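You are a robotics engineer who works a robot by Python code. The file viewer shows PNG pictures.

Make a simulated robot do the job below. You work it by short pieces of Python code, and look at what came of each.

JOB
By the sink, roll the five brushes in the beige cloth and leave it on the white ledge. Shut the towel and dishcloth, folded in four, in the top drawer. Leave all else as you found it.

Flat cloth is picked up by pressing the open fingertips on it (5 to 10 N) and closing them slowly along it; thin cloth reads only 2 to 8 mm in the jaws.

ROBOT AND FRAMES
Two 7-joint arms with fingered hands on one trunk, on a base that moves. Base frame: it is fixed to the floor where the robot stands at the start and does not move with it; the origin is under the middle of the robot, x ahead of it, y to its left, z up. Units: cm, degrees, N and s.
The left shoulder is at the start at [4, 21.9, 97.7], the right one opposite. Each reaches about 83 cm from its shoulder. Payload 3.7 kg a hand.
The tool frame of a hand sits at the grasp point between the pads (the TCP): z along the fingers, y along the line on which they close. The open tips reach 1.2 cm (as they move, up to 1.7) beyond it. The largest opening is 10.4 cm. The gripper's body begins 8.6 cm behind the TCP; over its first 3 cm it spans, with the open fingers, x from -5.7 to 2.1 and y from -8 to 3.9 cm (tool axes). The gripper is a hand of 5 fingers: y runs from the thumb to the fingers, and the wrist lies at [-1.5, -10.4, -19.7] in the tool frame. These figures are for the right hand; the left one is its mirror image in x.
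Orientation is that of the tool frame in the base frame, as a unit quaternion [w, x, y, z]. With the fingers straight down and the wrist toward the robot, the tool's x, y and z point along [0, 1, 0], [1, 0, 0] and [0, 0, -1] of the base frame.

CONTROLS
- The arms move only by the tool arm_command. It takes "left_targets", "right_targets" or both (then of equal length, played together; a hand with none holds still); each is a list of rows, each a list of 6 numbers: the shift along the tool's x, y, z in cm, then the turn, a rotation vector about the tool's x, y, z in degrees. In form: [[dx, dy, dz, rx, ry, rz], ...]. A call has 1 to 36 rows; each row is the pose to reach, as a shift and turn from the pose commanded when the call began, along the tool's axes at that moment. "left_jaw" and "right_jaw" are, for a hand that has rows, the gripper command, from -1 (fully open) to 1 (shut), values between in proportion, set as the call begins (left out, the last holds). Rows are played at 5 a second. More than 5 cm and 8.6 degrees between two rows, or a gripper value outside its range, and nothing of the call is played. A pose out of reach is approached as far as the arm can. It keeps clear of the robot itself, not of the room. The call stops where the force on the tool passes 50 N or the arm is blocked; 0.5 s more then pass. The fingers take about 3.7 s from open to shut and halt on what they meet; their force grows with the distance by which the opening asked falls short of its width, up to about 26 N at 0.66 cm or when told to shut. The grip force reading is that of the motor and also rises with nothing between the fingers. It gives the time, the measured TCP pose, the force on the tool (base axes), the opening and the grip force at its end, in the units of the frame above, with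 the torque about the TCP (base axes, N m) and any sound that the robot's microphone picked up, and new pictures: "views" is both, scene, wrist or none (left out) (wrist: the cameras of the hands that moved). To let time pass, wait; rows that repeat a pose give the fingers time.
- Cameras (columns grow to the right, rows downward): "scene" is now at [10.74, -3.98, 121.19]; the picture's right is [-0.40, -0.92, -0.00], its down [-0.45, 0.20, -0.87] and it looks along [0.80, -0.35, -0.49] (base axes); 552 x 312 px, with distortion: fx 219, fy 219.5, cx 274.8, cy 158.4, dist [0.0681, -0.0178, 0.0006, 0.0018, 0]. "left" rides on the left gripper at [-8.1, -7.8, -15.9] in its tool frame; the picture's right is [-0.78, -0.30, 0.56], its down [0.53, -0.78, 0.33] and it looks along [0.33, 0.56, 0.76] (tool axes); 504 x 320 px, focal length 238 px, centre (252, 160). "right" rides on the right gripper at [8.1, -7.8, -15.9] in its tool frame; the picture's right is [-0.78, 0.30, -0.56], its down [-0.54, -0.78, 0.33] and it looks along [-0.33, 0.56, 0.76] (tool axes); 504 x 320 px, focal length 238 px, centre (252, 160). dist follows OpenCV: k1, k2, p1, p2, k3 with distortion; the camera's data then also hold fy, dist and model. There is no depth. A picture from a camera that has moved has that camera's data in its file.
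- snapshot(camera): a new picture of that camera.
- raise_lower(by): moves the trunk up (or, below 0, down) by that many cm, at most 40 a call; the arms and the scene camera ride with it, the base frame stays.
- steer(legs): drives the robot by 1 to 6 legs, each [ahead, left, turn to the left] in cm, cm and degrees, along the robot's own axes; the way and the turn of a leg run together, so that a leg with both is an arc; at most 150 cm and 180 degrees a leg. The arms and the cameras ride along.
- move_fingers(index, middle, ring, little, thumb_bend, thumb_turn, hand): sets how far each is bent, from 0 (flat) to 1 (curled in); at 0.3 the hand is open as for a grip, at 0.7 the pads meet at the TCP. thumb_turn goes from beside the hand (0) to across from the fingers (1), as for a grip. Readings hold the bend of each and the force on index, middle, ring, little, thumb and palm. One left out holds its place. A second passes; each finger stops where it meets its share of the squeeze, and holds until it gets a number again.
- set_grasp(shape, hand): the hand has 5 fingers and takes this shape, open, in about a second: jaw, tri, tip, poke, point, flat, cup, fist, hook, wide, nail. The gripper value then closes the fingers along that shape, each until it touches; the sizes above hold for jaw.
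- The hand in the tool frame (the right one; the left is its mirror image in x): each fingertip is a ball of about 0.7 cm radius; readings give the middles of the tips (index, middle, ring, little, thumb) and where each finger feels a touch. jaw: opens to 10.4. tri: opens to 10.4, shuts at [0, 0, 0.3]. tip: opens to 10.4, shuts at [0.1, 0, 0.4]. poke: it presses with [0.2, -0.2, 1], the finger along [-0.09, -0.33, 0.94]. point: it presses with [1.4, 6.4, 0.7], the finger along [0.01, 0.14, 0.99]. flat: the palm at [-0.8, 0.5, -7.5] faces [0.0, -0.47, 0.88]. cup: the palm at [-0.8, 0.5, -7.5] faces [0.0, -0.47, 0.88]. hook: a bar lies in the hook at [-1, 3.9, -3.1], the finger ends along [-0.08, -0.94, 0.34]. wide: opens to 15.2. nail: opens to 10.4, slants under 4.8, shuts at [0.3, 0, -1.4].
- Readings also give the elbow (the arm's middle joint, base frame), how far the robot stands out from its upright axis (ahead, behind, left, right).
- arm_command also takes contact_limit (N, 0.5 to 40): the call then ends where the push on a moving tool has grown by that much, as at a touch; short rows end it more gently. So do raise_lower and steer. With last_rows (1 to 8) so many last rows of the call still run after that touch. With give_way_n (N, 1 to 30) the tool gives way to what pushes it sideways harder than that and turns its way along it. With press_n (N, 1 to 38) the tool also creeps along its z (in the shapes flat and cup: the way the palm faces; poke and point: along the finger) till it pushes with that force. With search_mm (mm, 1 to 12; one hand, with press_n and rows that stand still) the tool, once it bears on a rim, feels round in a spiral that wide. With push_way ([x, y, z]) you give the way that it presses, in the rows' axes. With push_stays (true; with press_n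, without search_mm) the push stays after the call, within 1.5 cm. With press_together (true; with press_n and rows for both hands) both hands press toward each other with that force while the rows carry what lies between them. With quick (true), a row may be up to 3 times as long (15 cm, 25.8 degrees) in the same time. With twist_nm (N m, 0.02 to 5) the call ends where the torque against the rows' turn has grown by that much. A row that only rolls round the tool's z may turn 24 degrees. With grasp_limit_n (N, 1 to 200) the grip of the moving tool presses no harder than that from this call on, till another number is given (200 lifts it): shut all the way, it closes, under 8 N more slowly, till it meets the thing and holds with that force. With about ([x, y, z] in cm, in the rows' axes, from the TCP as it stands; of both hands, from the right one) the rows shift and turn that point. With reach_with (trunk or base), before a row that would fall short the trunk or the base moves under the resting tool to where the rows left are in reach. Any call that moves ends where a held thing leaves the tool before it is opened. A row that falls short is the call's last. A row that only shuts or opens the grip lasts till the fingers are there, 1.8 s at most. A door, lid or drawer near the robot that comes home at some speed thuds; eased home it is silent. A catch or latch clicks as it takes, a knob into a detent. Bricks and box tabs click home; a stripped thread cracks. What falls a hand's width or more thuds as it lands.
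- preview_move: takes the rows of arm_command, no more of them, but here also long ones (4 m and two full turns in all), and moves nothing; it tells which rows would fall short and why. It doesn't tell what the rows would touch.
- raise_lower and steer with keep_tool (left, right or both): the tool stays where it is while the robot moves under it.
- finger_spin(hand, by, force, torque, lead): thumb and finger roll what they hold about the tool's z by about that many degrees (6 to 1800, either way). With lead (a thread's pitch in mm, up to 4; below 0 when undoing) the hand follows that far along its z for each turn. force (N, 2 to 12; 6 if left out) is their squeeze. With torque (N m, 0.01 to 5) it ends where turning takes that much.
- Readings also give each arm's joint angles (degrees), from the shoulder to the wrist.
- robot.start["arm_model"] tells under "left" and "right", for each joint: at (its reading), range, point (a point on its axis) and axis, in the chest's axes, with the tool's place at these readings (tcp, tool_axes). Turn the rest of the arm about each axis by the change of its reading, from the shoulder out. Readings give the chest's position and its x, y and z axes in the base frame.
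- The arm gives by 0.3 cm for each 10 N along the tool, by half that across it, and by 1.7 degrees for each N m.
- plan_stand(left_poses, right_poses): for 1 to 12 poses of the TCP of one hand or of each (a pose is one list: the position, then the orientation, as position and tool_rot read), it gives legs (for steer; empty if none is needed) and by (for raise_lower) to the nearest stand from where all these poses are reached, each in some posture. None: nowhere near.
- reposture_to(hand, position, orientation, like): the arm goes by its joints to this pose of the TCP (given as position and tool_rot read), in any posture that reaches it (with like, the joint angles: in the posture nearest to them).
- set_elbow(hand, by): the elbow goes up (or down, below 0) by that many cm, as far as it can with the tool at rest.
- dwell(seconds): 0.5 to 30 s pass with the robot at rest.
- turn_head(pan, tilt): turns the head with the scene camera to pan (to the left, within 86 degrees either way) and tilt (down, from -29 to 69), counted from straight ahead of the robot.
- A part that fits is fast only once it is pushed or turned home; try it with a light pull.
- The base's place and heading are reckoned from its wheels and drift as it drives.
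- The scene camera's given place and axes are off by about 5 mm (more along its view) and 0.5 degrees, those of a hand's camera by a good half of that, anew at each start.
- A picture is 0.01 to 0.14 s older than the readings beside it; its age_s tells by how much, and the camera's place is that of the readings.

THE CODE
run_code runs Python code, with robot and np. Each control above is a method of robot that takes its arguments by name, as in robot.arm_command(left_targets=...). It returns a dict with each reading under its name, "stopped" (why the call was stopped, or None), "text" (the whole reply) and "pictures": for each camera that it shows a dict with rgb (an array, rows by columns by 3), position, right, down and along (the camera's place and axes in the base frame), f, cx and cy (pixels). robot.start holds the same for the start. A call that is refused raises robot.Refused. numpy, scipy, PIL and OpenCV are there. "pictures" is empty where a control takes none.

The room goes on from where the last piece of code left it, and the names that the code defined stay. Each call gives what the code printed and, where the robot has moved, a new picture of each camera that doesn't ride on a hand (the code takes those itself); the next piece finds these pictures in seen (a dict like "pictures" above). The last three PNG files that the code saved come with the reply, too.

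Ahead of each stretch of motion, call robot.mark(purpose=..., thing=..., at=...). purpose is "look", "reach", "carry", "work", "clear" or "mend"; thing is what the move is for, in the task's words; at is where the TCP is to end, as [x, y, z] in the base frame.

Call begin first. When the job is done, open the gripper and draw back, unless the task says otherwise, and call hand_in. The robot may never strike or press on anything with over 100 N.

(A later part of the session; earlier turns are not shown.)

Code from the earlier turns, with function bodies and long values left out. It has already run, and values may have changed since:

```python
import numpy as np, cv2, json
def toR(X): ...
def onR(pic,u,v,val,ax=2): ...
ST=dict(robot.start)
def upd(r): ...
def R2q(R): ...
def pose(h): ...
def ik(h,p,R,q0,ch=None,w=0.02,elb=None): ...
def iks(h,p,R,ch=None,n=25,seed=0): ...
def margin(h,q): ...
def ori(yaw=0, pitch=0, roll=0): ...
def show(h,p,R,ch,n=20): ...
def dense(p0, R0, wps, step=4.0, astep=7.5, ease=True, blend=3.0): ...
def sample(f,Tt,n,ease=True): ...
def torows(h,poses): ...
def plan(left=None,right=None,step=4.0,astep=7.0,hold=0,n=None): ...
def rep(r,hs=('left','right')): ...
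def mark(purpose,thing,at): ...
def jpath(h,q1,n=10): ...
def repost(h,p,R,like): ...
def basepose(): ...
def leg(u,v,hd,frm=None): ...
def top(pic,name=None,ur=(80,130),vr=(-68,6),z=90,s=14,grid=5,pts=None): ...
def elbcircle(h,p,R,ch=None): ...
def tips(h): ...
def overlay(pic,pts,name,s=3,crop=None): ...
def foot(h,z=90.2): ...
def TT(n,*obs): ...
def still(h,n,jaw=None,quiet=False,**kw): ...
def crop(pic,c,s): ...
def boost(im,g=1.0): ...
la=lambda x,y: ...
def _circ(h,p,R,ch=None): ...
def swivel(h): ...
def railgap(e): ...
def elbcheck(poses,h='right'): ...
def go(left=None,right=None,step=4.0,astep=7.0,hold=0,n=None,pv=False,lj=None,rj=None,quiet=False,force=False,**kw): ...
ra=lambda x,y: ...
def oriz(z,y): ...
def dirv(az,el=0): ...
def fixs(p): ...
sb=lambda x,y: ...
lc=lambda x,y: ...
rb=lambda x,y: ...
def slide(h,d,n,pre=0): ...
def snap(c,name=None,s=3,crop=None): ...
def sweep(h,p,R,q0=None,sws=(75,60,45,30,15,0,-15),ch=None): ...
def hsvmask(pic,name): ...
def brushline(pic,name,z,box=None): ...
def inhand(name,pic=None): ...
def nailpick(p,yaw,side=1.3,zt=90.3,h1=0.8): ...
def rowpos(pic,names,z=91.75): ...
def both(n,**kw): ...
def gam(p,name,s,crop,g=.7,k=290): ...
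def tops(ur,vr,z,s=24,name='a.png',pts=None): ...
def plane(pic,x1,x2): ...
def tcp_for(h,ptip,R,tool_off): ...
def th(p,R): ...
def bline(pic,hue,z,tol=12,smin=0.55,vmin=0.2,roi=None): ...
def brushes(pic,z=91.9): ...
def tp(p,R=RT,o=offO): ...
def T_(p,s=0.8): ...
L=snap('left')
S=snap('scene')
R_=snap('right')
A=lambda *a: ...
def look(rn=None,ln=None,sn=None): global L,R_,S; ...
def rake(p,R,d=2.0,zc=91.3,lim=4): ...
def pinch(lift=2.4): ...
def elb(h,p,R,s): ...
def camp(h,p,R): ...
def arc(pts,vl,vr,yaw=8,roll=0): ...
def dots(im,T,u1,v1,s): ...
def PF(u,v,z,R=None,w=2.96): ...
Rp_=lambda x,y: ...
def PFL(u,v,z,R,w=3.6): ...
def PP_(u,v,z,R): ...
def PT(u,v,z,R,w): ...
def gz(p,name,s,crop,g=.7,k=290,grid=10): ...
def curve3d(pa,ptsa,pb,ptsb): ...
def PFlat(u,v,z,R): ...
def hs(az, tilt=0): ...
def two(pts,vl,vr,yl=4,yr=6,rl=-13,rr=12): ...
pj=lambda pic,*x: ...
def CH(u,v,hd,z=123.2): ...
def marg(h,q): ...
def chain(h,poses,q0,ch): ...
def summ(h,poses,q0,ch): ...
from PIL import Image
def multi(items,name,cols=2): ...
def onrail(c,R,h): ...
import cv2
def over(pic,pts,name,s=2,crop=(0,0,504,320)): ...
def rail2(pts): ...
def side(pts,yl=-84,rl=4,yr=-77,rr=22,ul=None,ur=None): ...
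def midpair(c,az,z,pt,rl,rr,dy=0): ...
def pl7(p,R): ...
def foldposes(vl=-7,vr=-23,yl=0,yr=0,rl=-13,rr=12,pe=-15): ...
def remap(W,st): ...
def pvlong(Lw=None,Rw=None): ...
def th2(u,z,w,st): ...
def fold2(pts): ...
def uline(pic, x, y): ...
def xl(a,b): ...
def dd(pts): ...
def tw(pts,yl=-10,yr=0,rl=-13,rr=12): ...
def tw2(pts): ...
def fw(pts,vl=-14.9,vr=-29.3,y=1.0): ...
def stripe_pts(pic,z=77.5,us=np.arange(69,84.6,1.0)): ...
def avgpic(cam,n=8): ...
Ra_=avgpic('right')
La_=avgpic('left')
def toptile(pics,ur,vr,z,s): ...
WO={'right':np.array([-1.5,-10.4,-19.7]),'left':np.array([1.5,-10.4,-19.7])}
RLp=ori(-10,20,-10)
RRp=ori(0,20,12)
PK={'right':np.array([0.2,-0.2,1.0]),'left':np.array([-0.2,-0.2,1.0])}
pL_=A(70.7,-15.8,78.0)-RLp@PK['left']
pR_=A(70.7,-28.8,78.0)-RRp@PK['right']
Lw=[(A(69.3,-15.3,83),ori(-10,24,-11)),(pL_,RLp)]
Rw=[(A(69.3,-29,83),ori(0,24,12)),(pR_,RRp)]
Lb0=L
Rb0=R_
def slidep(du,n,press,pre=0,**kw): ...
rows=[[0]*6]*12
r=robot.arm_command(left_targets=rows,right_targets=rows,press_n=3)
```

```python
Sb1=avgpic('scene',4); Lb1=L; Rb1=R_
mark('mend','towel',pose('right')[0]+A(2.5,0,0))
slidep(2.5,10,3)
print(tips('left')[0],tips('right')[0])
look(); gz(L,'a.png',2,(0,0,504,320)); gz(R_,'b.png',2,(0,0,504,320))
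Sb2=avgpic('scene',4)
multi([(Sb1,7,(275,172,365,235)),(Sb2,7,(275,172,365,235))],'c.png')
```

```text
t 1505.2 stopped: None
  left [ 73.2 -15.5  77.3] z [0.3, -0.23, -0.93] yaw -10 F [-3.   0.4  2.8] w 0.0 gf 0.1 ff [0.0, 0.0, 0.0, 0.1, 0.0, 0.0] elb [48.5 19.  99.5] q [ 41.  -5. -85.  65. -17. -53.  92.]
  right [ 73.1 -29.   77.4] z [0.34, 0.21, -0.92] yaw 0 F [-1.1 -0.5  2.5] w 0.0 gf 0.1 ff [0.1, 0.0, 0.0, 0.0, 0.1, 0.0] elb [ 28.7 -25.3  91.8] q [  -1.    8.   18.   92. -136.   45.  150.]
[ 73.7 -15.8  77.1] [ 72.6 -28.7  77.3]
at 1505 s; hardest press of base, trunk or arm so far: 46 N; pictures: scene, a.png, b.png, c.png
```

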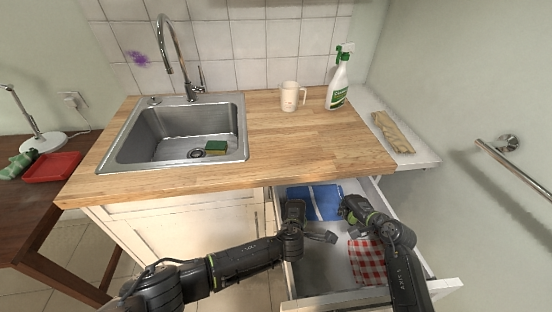

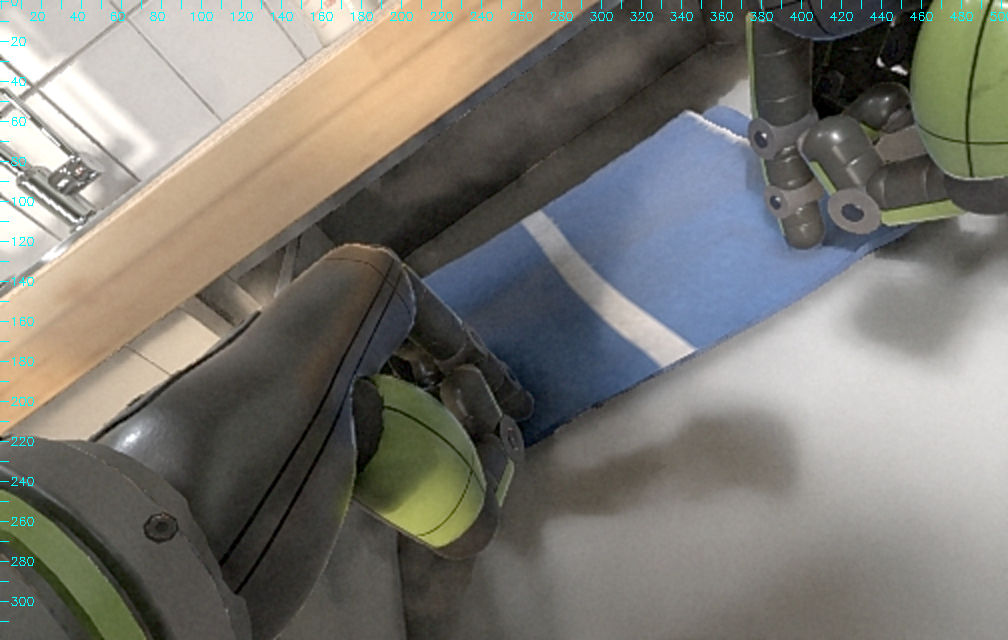

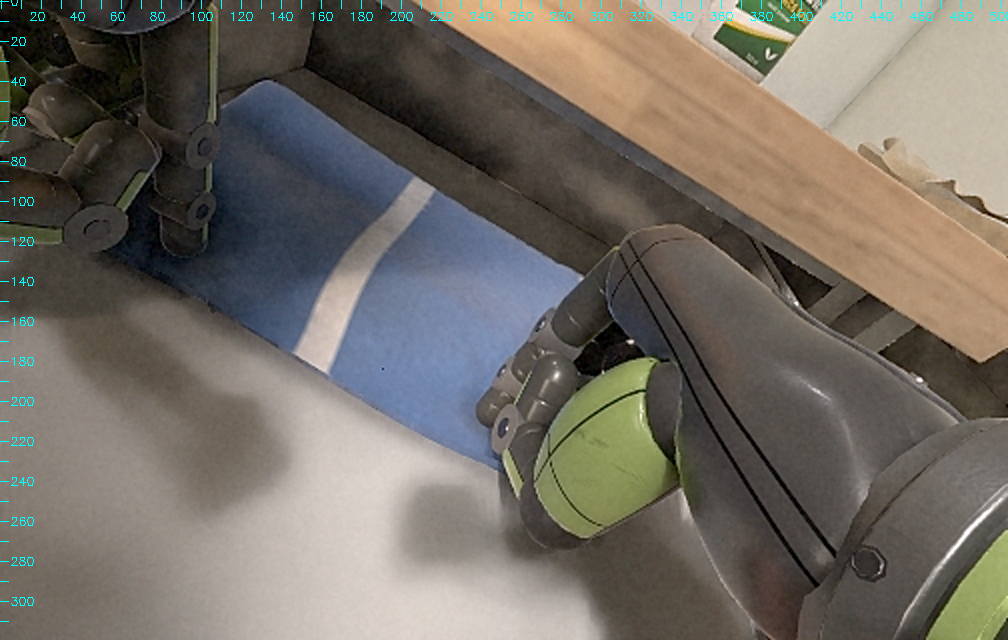

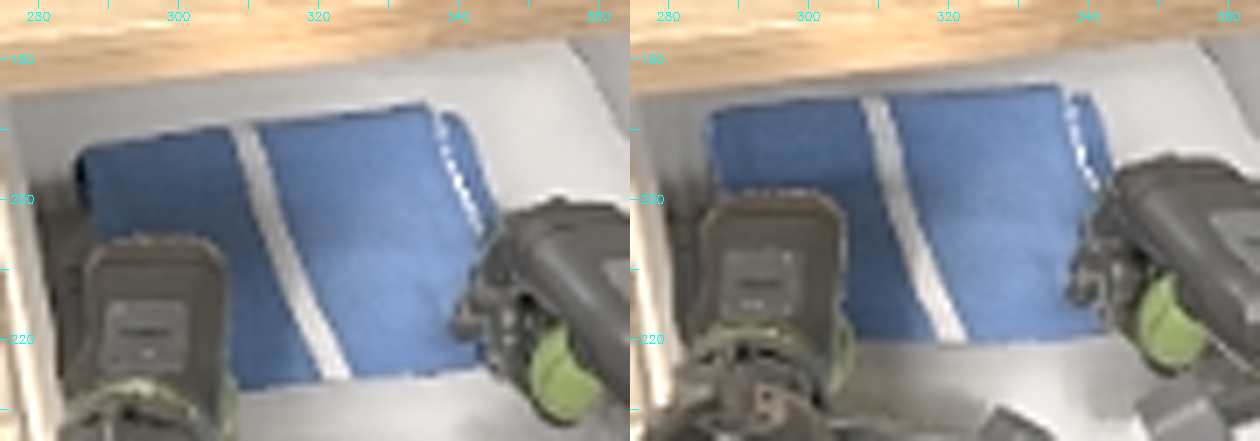

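```python
print('before',TT('free',(Lb1,337,175),(Rb1,161,180),(Sb1,322.5,225.3)),TT('fold',(Lb1,260,108.5),(Rb1,209,87),(Sb1,309,189.5)))
print('after',TT('free',(L,339,178.5),(R_,155,181),(Sb2,320.5,220)),TT('fold',(L,265,107),(R_,212,90),(Sb2,309.3,185.3)))
print('foldR',TT('a',(Lb1,333,58),(Sb1,336,186.3)),TT('b',(L,342,55),(Sb2,336.3,183.5)))
print('lowR',TT('a',(Lb1,350,55),(Sb1,340.3,187.7)),TT('b',(L,360,52),(Sb2,340.3,185)))
print('foldL',TT('a',(Rb1,128,37),(Sb1,286.5,192.5)),TT('b',(R_,132,40),(Sb2,286,187.3)))
multi([(Rb1,4,(90,25,310,235)),(R_,4,(90,25,310,235))],'a.png')
multi([(Lb1,4,(200,45,440,235)),(L,4,(200,45,440,235))],'b.png')
```

```text
free [ 70.7 -22.   74.7] [0.64, 0.2, 0.62]
fold [ 84.5 -20.6  77.5] [0.66, 0.43, 0.79]
before [ 70.7 -22.   74.7] [ 84.5 -20.6  77.5]
free [ 72.6 -21.7  75. ] [0.64, 0.19, 0.59]
fold [ 86.4 -21.2  77.6] [0.62, 0.43, 0.75]
after [ 72.6 -21.7  75. ] [ 86.4 -21.2  77.6]
a [ 84.  -31.2  77.6] [0.78, 0.78]
b [ 84.9 -31.4  78.1] [0.74, 0.74]
foldR [ 84.  -31.2  77.6] [ 84.9 -31.4  78.1]
a [ 83.4 -32.9  77. ] [0.86, 0.86]
b [ 84.3 -33.   77.6] [0.87, 0.87]
lowR [ 83.4 -32.9  77. ] [ 84.3 -33.   77.6]
a [ 83.1 -11.   78.9] [0.21, 0.21]
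b [ 85.9 -11.2  78.6] [0.27, 0.27]
foldL [ 83.1 -11.   78.9] [ 85.9 -11.2  78.6]
at 1505 s; hardest press of base, trunk or arm so far: 46 N; pictures: a.png, b.png
```

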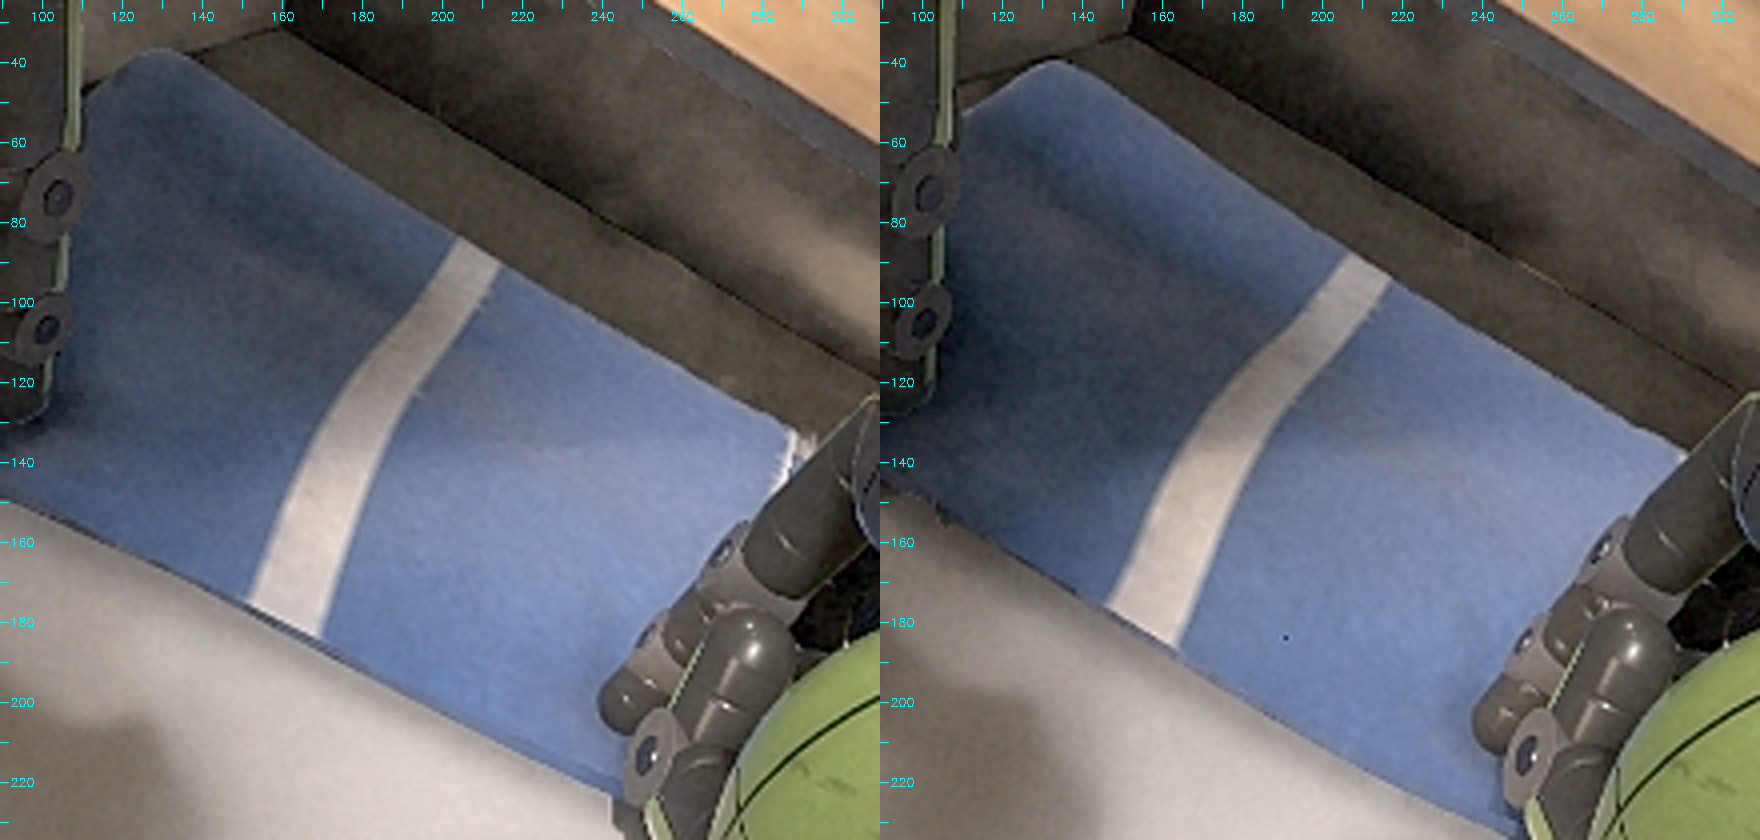

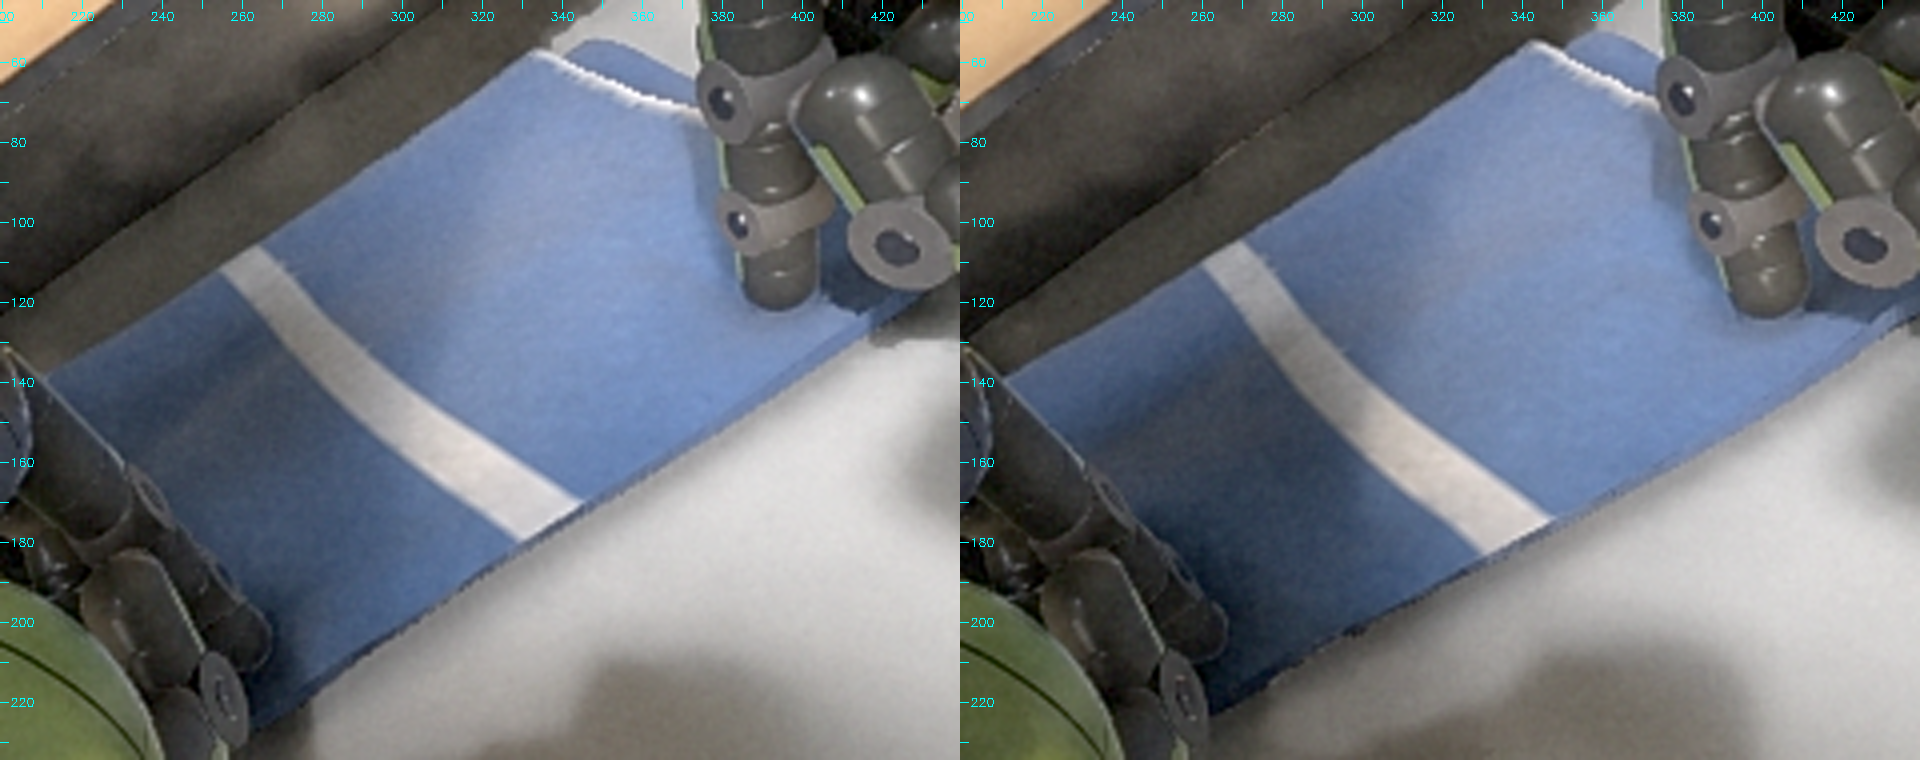

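```python
from scipy.ndimage import map_coordinates
import matplotlib; matplotlib.use('Agg'); import matplotlib.pyplot as plt
def edgepts(pic,p0,p1,half=16,n=60):
    im=np.asarray(pic['rgb']).astype(float); ratio=(im[...,0]+1)/(im[...,2]+1)
    p0=np.array(p0,float);p1=np.array(p1,float); d=(p1-p0)/np.linalg.norm(p1-p0); nn=np.array([-d[1],d[0]])
    E1=[];E2=[]
    for t_ in np.linspace(0.03,0.97,n):
        c_=p0+(p1-p0)*t_; s_=np.arange(-half,half,0.1); P_=c_[None]+s_[:,None]*nn
        val=np.mean([map_coordinates(ratio,[P_[:,1]+k*d[1]*.7,P_[:,0]+k*d[0]*.7],order=1) for k in (-1,0,1)],0)
        th_=(np.percentile(val,92)+np.percentile(val,15))/2; idx=np.where(val>th_)[0]
        segs=np.split(idx,np.where(np.diff(idx)>1)[0]+1); sg=max(segs,key=len)
        E1.append(P_[sg[0]]);E2.append(P_[sg[-1]])
    return np.array(E1),np.array(E2)
def rayR(pic,x,y):
    o=toR(np.array(pic['position'])); p=onR(pic,x,y,70.0); d=p-o; return o,d/np.linalg.norm(d)
def profile(Lp_,Rp__,l0,l1,r0,r1):
    la=edgepts(Lp_,l0,l1,24); ra=edgepts(Rp__,r0,r1,24); out=[]
    for k in (0,1):
        oL_=toR(np.array(Lp_['position'])); oR_=toR(np.array(Rp__['position'])); b_=(oR_-oL_)/np.linalg.norm(oR_-oL_)
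        e1_=np.cross(b_,[0,0,1.]);e1_/=np.linalg.norm(e1_); e2_=np.cross(b_,e1_)
        dl_=np.array([rayR(Lp_,*p)[1] for p in la[k]]); dr_=np.array([rayR(Rp__,*p)[1] for p in ra[k]])
        al=np.unwrap(np.arctan2(dl_@e1_,dl_@e2_)); ar=np.unwrap(np.arctan2(dr_@e1_,dr_@e2_)); o_=np.argsort(ar); P3=[]
        for d1,a1 in zip(dl_,al):
            if a1<ar.min() or a1>ar.max(): continue
            d2=np.array([np.interp(a1,ar[o_],dr_[o_,j]) for j in range(3)])
            t_=np.linalg.lstsq(np.c_[d1,-d2],oR_-oL_,rcond=None)[0]; P3.append(oL_+d1*t_[0])
        out.append(np.array(P3))
    return out
Lc=avgpic('left',5); Rc=avgpic('right',5)
pr_now=profile(Lc,Rc,(339,178.5),(265,107),(155,181),(212,90))
pr_b0=profile(Lb0,Rb0,(345,186),(268,119),(155,191),(203,97))
fig,ax=plt.subplots(figsize=(12,5))
for P3,c_ in ((pr_now[0],'r'),(pr_now[1],'m'),(pr_b0[0],'b'),(pr_b0[1],'c')): ax.plot(P3[:,0],P3[:,2],c_+'.-')
ax.set_aspect('equal'); ax.grid(); ax.set_xticks(range(68,88)); fig.savefig('a.png')
print(toR(np.array(Lc['position'])),toR(np.array(Rc['position'])))
print(TT('backL',(Ra_,143,120),(Rb0,158,40),(Rc,152,33)))
print(TT('backR',(La_,361,116),(Lb0,349,30),(Lc,352,21)))
gz(Lc,'b.png',4,(240,10,470,230)); gz(Rc,'c.png',4,(40,20,300,240))
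```

```text
Traceback (most recent call last):
  File "code492", line 2, in <module>
    import matplotlib; matplotlib.use('Agg'); import matplotlib.pyplot as plt
    ^^^^^^^^^^^^^^^^^
ModuleNotFoundError: No module named 'matplotlib'
at 1505 s; hardest press of base, trunk or arm so far: 46 N; pictures: none, as the robot has not moved
```

```python
from scipy.ndimage import map_coordinates
def edgepts(pic,p0,p1,half=16,n=60):
    im=np.asarray(pic['rgb']).astype(float); ratio=(im[...,0]+1)/(im[...,2]+1)
    p0=np.array(p0,float);p1=np.array(p1,float); d=(p1-p0)/np.linalg.norm(p1-p0); nn=np.array([-d[1],d[0]])
    E1=[];E2=[]
    for t_ in np.linspace(0.04,0.95,n):
        c_=p0+(p1-p0)*t_; s_=np.arange(-half,half,0.1); P_=c_[None]+s_[:,None]*nn
        val=np.mean([map_coordinates(ratio,[P_[:,1]+k*d[1]*.7,P_[:,0]+k*d[0]*.7],order=1) for k in (-1,0,1)],0)
        th_=(np.percentile(val,92)+np.percentile(val,15))/2; idx=np.where(val>th_)[0]
        segs=np.split(idx,np.where(np.diff(idx)>1)[0]+1); sg=max(segs,key=len)
        E1.append(P_[sg[0]]);E2.append(P_[sg[-1]])
    return np.array(E1),np.array(E2)
def rayR(pic,x,y):
    o=toR(np.array(pic['position'])); p=onR(pic,x,y,70.0); d=p-o; return o,d/np.linalg.norm(d)
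def profile(Lp_,Rp__,l0,l1,r0,r1):
    la=edgepts(Lp_,l0,l1,24); ra=edgepts(Rp__,r0,r1,24); out=[]
    for k in (0,1):
        oL_=toR(np.array(Lp_['position'])); oR_=toR(np.array(Rp__['position'])); b_=(oR_-oL_)/np.linalg.norm(oR_-oL_)
        e1_=np.cross(b_,[0,0,1.]);e1_/=np.linalg.norm(e1_); e2_=np.cross(b_,e1_)
        dl_=np.array([rayR(Lp_,*p)[1] for p in la[k]]); dr_=np.array([rayR(Rp__,*p)[1] for p in ra[k]])
        al=np.unwrap(np.arctan2(dl_@e1_,dl_@e2_)); ar=np.unwrap(np.arctan2(dr_@e1_,dr_@e2_)); o_=np.argsort(ar); P3=[]
        for d1,a1 in zip(dl_,al):
            if a1<ar.min() or a1>ar.max(): continue
            d2=np.array([np.interp(a1,ar[o_],dr_[o_,j]) for j in range(3)])
            t_=np.linalg.lstsq(np.c_[d1,-d2],oR_-oL_,rcond=None)[0]; P3.append(oL_+d1*t_[0])
        out.append(np.array(P3))
    return out
def plotuz(curves,name,ur=(66,90),zr=(73,81),s=50):
    im=np.full(((zr[1]-zr[0])*s,(ur[1]-ur[0])*s,3),255,'u1')
    for u_ in range(ur[0],ur[1]): cv2.line(im,((u_-ur[0])*s,0),((u_-ur[0])*s,im.shape[0]),(210,210,210)); cv2.putText(im,str(u_),((u_-ur[0])*s+2,12),0,.4,(0,0,0))
    for z_ in range(zr[0],zr[1]): cv2.line(im,(0,(zr[1]-z_)*s),(im.shape[1],(zr[1]-z_)*s),(210,210,210)); cv2.putText(im,str(z_),(2,(zr[1]-z_)*s-2),0,.4,(0,0,0))
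    for P3,c_ in curves:
        for p in P3: cv2.circle(im,(int((p[0]-ur[0])*s),int((zr[1]-p[2])*s)),2,c_,-1)
    Image.fromarray(im).save(name)
Lc=avgpic('left',5); Rc=avgpic('right',5)
pr_now=profile(Lc,Rc,(339,178.5),(265,107),(155,181),(212,90))
pr_b0=profile(Lb0,Rb0,(345,186),(268,119),(155,191),(203,97))
plotuz([(pr_now[0],(255,0,0)),(pr_now[1],(255,0,255)),(pr_b0[0],(0,0,255)),(pr_b0[1],(0,180,180))],'a.png')
print(toR(np.array(Lc['position'])),toR(np.array(Rc['position'])))
print(TT('backL',(Ra_,143,120),(Rb0,158,40),(Rc,152,33)))
print(TT('backR',(La_,361,116),(Lb0,349,30),(Lc,352,21)))
gz(Lc,'b.png',4,(240,10,470,230)); gz(Rc,'c.png',4,(40,20,300,240))
```

```text
[ 59.2 -18.3  90.8] [ 59.9 -24.5  90.8]
backL [96.2 -9.4 77.1] [0.37, 0.24, 0.15]
[96.2 -9.4 77.1]
backR [ 98.6 -43.2  75.1] [0.02, 0.25, 0.24]
[ 98.6 -43.2  75.1]
at 1505 s; hardest press of base, trunk or arm so far: 46 N; pictures: a.png, b.png, c.png
```

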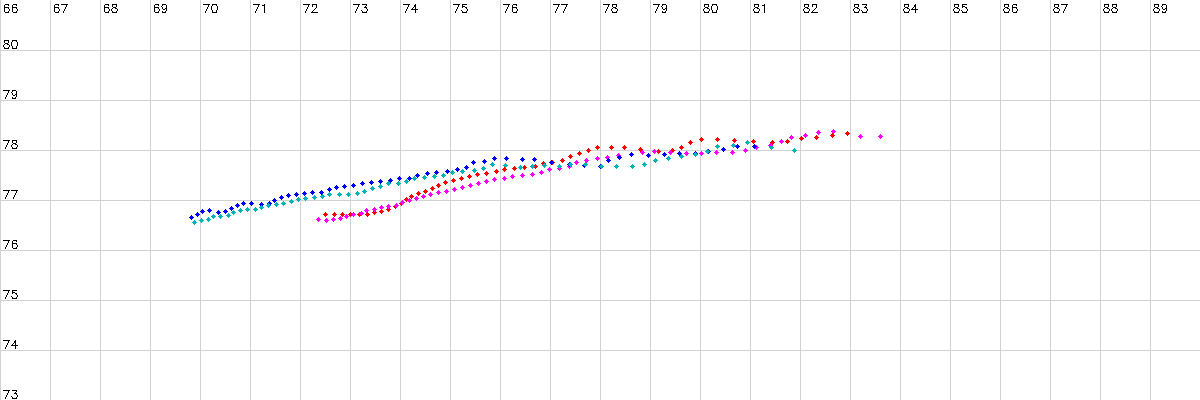

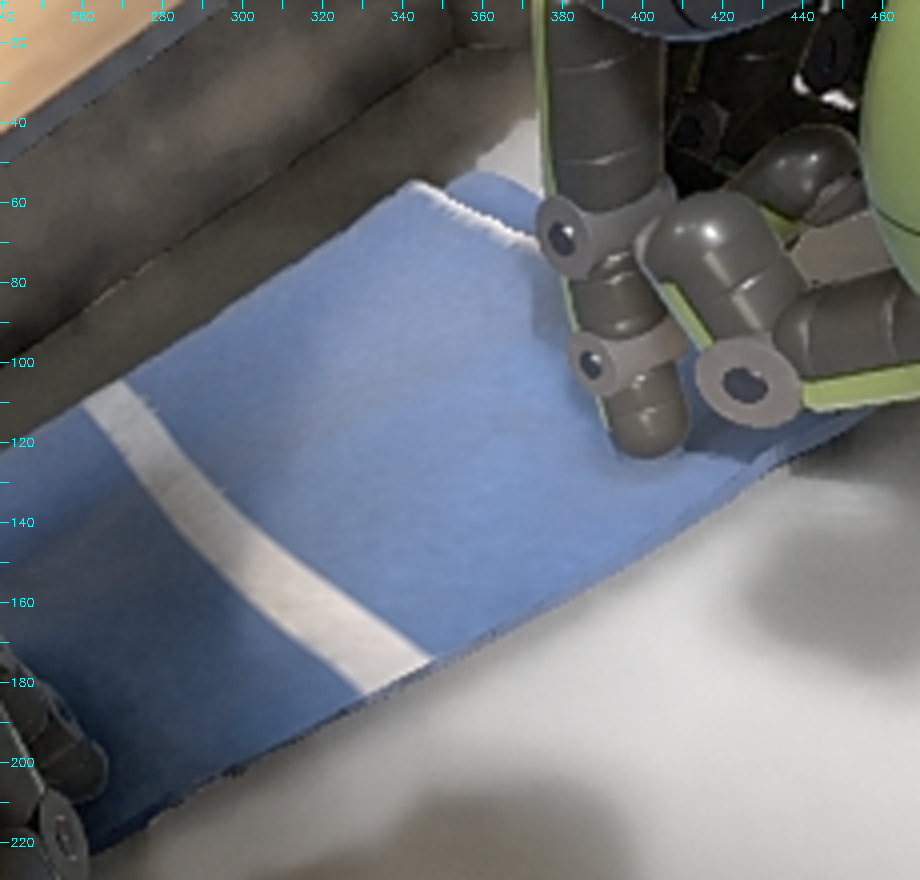

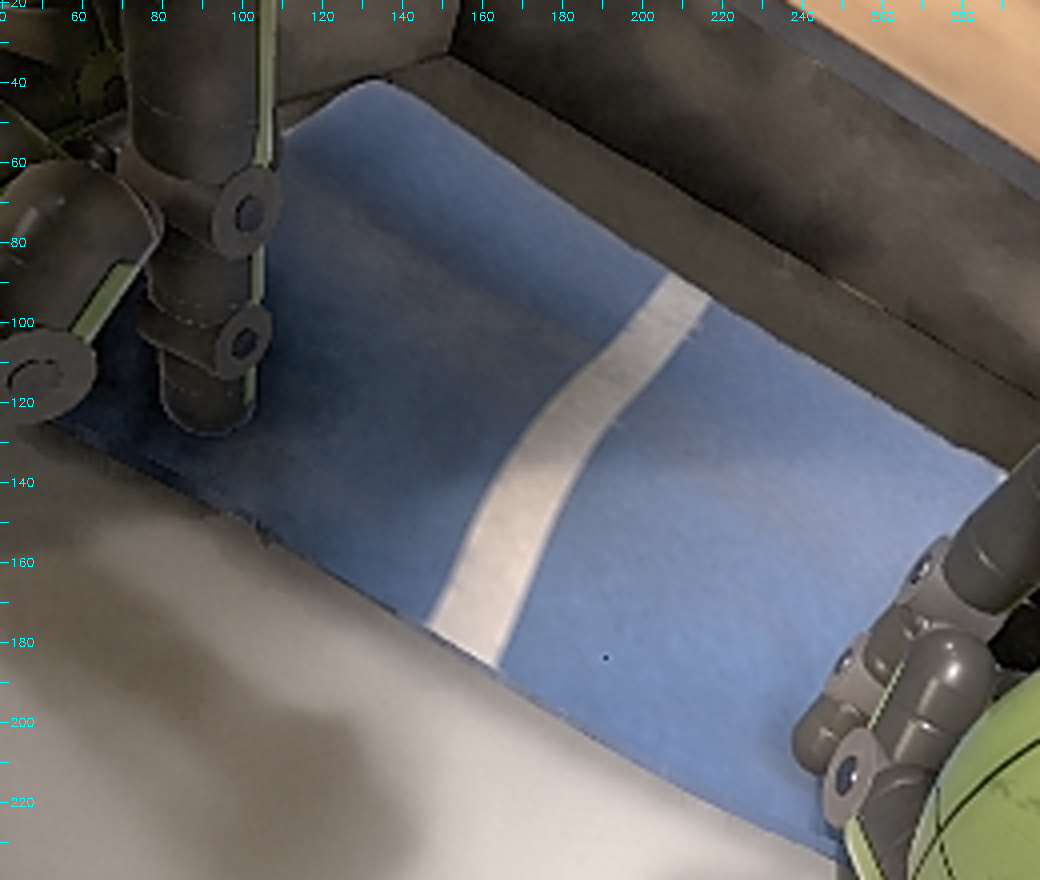

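```python
for p in [(263,223),(290,206),(339,178.5),(390,153),(420,136),(456,113)]: print('L',p,onR(Lc,*p,76.6))
for p in [(52,125),(100,151),(155,181),(200,208),(248,234)]: print('R',p,onR(Rc,*p,76.6))
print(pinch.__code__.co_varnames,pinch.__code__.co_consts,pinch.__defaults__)
q0R=np.array(ST['right_joint angles']); q0L=np.array(ST['left_joint angles'])
for pt,yw,rl in ((5,0,6),(5,-10,6),(5,10,6),(8,0,6)):
    R=ori(yw,pt,rl)
    ps=[(A(69,-31,79),ori(0,15,10)),(A(70.4,-32,77.8),R),(A(72,-32,84),ori(yw,pt+10,rl)),(A(76,-32,84),ori(yw,pt+15,rl))]
    e_,m_,ch_=summ('right',ps,q0R,None); print(pt,yw,rl,round(e_,3),round(m_,1),ch_[1][0], 'wrist',ps[1][0]+R@WO['right'],'cam',ps[1][0]+R@A(8.1,-7.8,-15.9))
for pt,yw,rl in ((5,-5,-6),(5,-10,-6),(5,0,-6)):
    R=ori(yw,pt,rl)
    ps=[(A(69,-17,79),ori(-10,15,-10)),(A(70.4,-16.3,77.8),R),(A(72,-16.3,84),ori(yw,pt+10,rl)),(A(76,-16.3,84),ori(yw,pt+15,rl))]
    e_,m_,ch_=summ('left',ps,q0L,None); print(pt,yw,rl,round(e_,3),round(m_,1),ch_[1][0], 'wrist',ps[1][0]+R@WO['left'],'cam',ps[1][0]+R@A(-8.1,-7.8,-15.9))
```

```text
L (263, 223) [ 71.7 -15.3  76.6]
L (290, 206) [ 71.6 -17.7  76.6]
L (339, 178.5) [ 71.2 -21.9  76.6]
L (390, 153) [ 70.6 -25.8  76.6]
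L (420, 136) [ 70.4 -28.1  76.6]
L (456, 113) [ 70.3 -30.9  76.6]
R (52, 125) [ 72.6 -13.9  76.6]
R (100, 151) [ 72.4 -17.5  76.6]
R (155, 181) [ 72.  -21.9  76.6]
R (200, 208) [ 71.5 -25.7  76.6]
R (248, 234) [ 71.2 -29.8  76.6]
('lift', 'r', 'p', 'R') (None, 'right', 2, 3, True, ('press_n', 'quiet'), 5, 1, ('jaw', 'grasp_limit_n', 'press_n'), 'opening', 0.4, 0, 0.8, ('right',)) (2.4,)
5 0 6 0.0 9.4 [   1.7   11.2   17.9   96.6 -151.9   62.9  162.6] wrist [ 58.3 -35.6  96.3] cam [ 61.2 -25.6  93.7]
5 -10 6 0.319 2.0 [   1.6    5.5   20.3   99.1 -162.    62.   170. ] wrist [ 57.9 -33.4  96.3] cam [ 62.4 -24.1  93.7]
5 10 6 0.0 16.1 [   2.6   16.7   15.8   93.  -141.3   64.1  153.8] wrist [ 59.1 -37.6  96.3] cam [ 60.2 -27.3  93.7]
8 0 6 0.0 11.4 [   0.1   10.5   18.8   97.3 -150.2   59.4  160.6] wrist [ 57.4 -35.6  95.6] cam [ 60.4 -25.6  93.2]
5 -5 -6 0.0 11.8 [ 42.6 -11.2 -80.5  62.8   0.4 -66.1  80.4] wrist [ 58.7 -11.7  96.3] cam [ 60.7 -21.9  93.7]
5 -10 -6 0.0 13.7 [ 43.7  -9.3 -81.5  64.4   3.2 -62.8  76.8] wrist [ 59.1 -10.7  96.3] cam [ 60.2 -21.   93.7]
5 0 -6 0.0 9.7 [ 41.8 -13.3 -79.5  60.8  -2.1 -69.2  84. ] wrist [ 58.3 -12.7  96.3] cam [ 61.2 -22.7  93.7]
at 1505 s; hardest press of base, trunk or arm so far: 46 N; pictures: none, as the robot has not moved
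```

```python
def slide2(dL,dR,n,press,**kw):
    rows={}
    for h_,d_ in (('left',dL),('right',dR)):
        p_,R_h=pose(h_); rows[h_]=[list(R_h.T@(np.array(d_,float)*(k+1)/n))+[0,0,0] for k in range(n)]
    r=robot.arm_command(left_targets=rows['left'],right_targets=rows['right'],press_n=press,**kw); upd(r); rep(r); return r
mark('mend','towel',pose('right')[0]+A(-4.5,-1.5,0))
slide2((-5.4,-1.5,0),(-4.5,-1.5,0),12,3)
print(tips('left')[0],tips('right')[0])
look(); gz(L,'a.png',2,(0,0,504,320)); gz(R_,'b.png',2,(0,0,504,320)); gz(S,'c.png',6,(265,165,425,290))
```

```text
t 1508.0 stopped: None
  left [ 67.8 -17.   77.3] z [0.3, -0.23, -0.93] yaw -10 F [-0.8  0.7  3.2] w 0.0 gf 0.1 ff [0.0, 0.0, 0.0, 0.0, 0.0, 0.0] elb [46.2 18.8 97.8] q [ 36.  -5. -87.  72. -22. -61.  92.]
  right [ 68.6 -30.5  77.3] z [0.34, 0.21, -0.92] yaw 0 F [ 0.2 -0.2  2.7] w 0.0 gf 0.0 ff [0.0, 0.1, 0.0, 0.1, 0.0, 0.1] elb [ 24.6 -25.7  92.1] q [  -9.    9.   21.   98. -130.   45.  147.]
[ 67.5 -17.4  77.1] [ 68.1 -30.2  77.1]
at 1508 s; hardest press of base, trunk or arm so far: 46 N; pictures: scene, a.png, b.png, c.png
```

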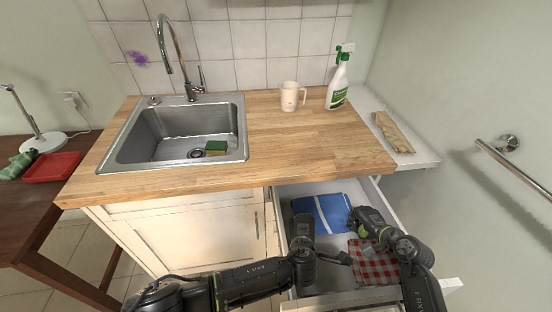

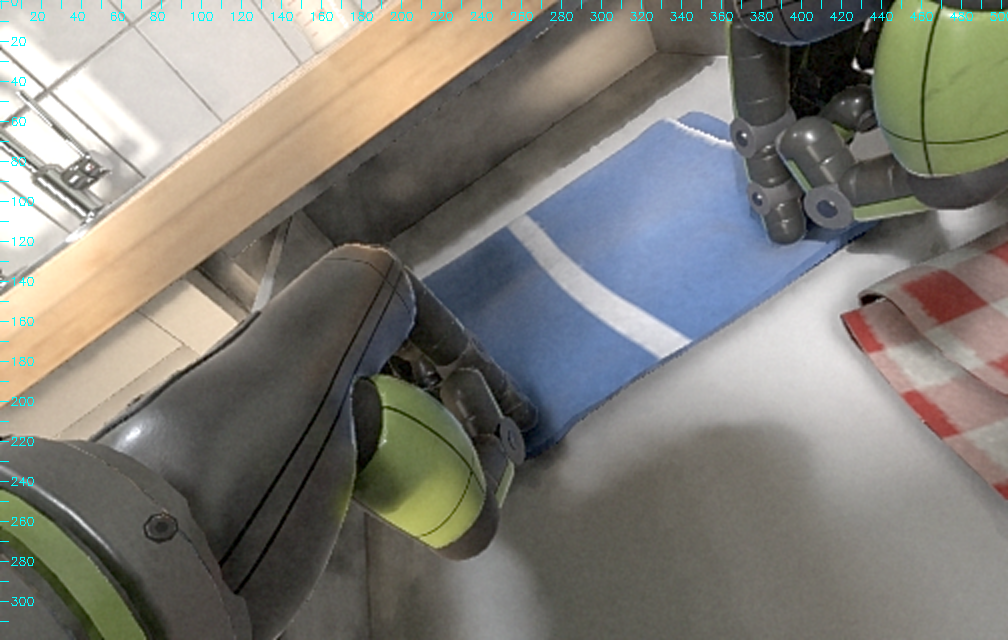

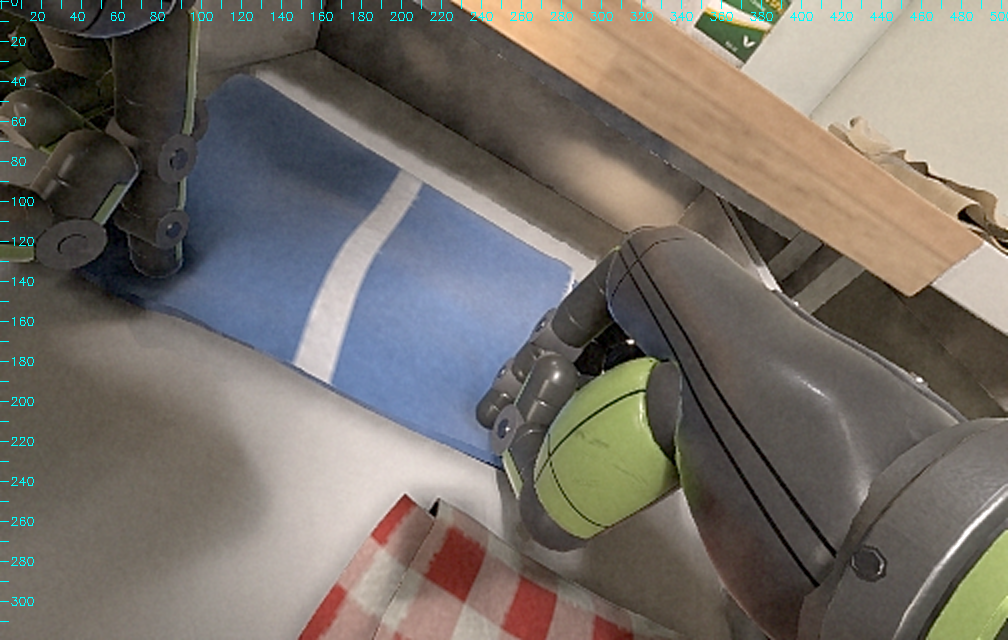

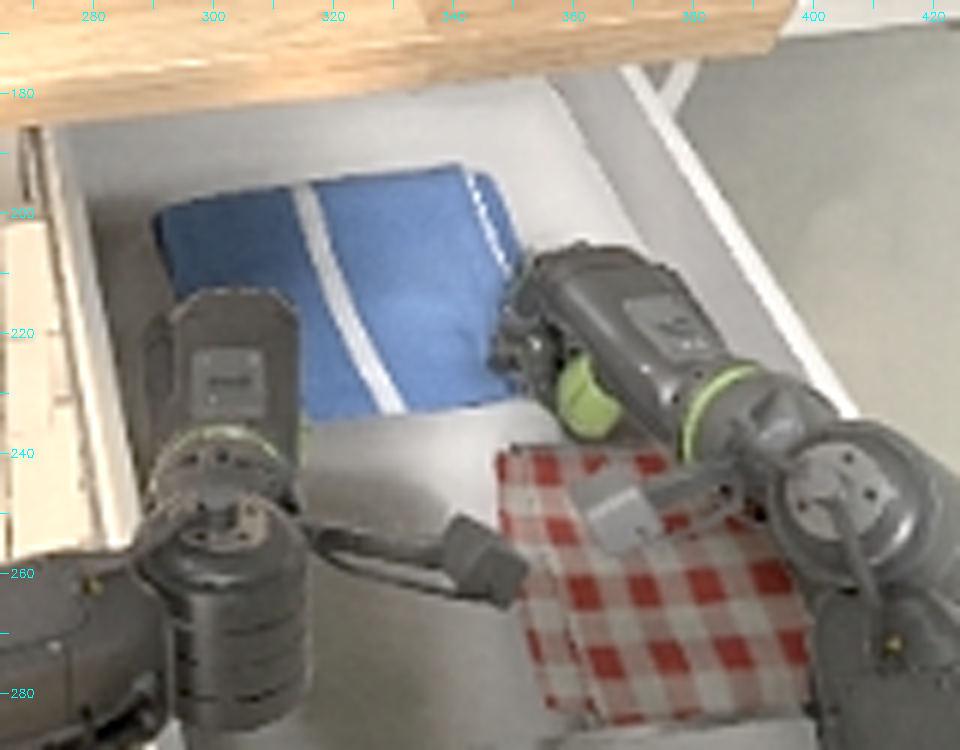

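```python
for p in [(262,228),(300,203),(337,175),(390,141),(434,114)]: print('L',p,onR(L,*p,76.6))
for p in [(37,137),(100,161),(156,187),(200,210),(248,234)]: print('R',p,onR(R_,*p,76.6))
print('fold',TT('f',(L,259,109),(R_,205,87),(S,314.7,195.5)))
RLq=ori(-6,7,-8); RRq=ori(5,7,7)
Lw=[(A(68,-17,79.5),ori(-9,17,-10)),(A(69.3,-16.6,82),RLq)]
Rw=[(A(68.8,-30.6,79.5),ori(1,17,11)),(A(69.5,-31.6,82),RRq)]
print(pvlong(Lw,Rw))
mark('mend','towel',A(69.5,-31.6,82))
r=go(left=Lw,right=Rw,step=2.5)
upd(robot.set_grasp(shape='tri',hand='left')); upd(robot.set_grasp(shape='tri',hand='right'))
Lw=[(A(69.3,-16.6,80),RLq)]; Rw=[(A(69.5,-31.6,80),RRq)]
r=go(left=Lw,right=Rw,n=7,lj=0.15,rj=0.15)
print(tips('left')[[0,1,4]],tips('right')[[0,1,4]])
look(); gz(L,'a.png',2,(0,0,504,320)); gz(R_,'b.png',2,(0,0,504,320)); gz(S,'c.png',6,(265,165,425,290))
```

```text
L (262, 228) [ 65.9 -16.6  76.6]
L (300, 203) [ 65.9 -20.   76.6]
L (337, 175) [ 66.2 -23.5  76.6]
L (390, 141) [ 66.1 -28.1  76.6]
L (434, 114) [ 65.9 -31.7  76.6]
R (37, 137) [ 66.1 -15.8  76.6]
R (100, 161) [ 66.4 -19.6  76.6]
R (156, 187) [ 66.4 -23.7  76.6]
R (200, 210) [ 66.2 -27.1  76.6]
R (248, 234) [ 66.1 -31.1  76.6]
f [ 80.5 -22.2  78.2] [0.39, 0.31, 0.12]
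fold [ 80.5 -22.2  78.2]
every row is in reach
left fingertips at the last pose, as now bent (base frame): [[65.8, -27.2, 81.8], [65.5, -25.2, 86.4], [65.6, -23.5, 86.9], [65.6, -22.2, 87.4], [65.1, -26.7, 86.0]]
right fingertips at the last pose, as now bent (base frame): [[63.5, -41.4, 81.9], [62.9, -43.1, 86.4], [62.4, -44.8, 87.0], [62.1, -46.0, 87.3], [63.2, -41.6, 86.0]]
t 1509.3 stopped: None
  left [ 69.3 -16.7  81.9] z [0.11, -0.15, -0.98] yaw -6 F [-2.4  0.5 -0.1] w 0.0 gf 0.1 ff [0.0, 0.0, 0.1, 0.0, 0.0, 0.0] elb [ 50.9  17.8 102.1] q [ 47.  -7. -85.  75.   4. -72.  84.]
  right [ 69.6 -31.6  81.9] z [0.11, 0.13, -0.99] yaw 5 F [ 0.1 -0.7 -0.3] w 0.0 gf 0.1 ff [0.0, 0.1, 0.1, 0.0, 0.1, 0.0] elb [ 29.7 -28.9  92.6] q [   0.   15.   18.  104. -145.   69.  162.]
t 1513.4 stopped: None
  left [ 69.3 -16.5  80. ] z [0.11, -0.15, -0.98] yaw -6 F [-1.8  0.3  0.4] w 4.32 gf 0.2 ff [0.0, 0.1, 0.0, 0.1, 0.0, 0.0] elb [ 50.2  17.5 101.5] q [ 46.  -8. -85.  72.   2. -70.  86.]
  right [ 69.5 -31.6  80. ] z [0.11, 0.13, -0.99] yaw 5 F [-0.4 -0.9 -0.1] w 4.3 gf 0.1 ff [0.0, 0.0, 0.1, 0.1, 0.0, 0.0] elb [ 29.4 -28.6  92.5] q [  -0.   14.   18.  101. -145.   66.  160.]
[[ 72.1 -17.8  80.2]
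 [ 72.4 -16.   79.8]
 [ 66.4 -16.2  79.3]] [[ 72.3 -30.5  80.1]
 [ 72.5 -32.2  79.8]
 [ 66.5 -31.8  79.3]]
at 1513 s; hardest press of base, trunk or arm so far: 46 N; pictures: scene, a.png, b.png, c.png
```

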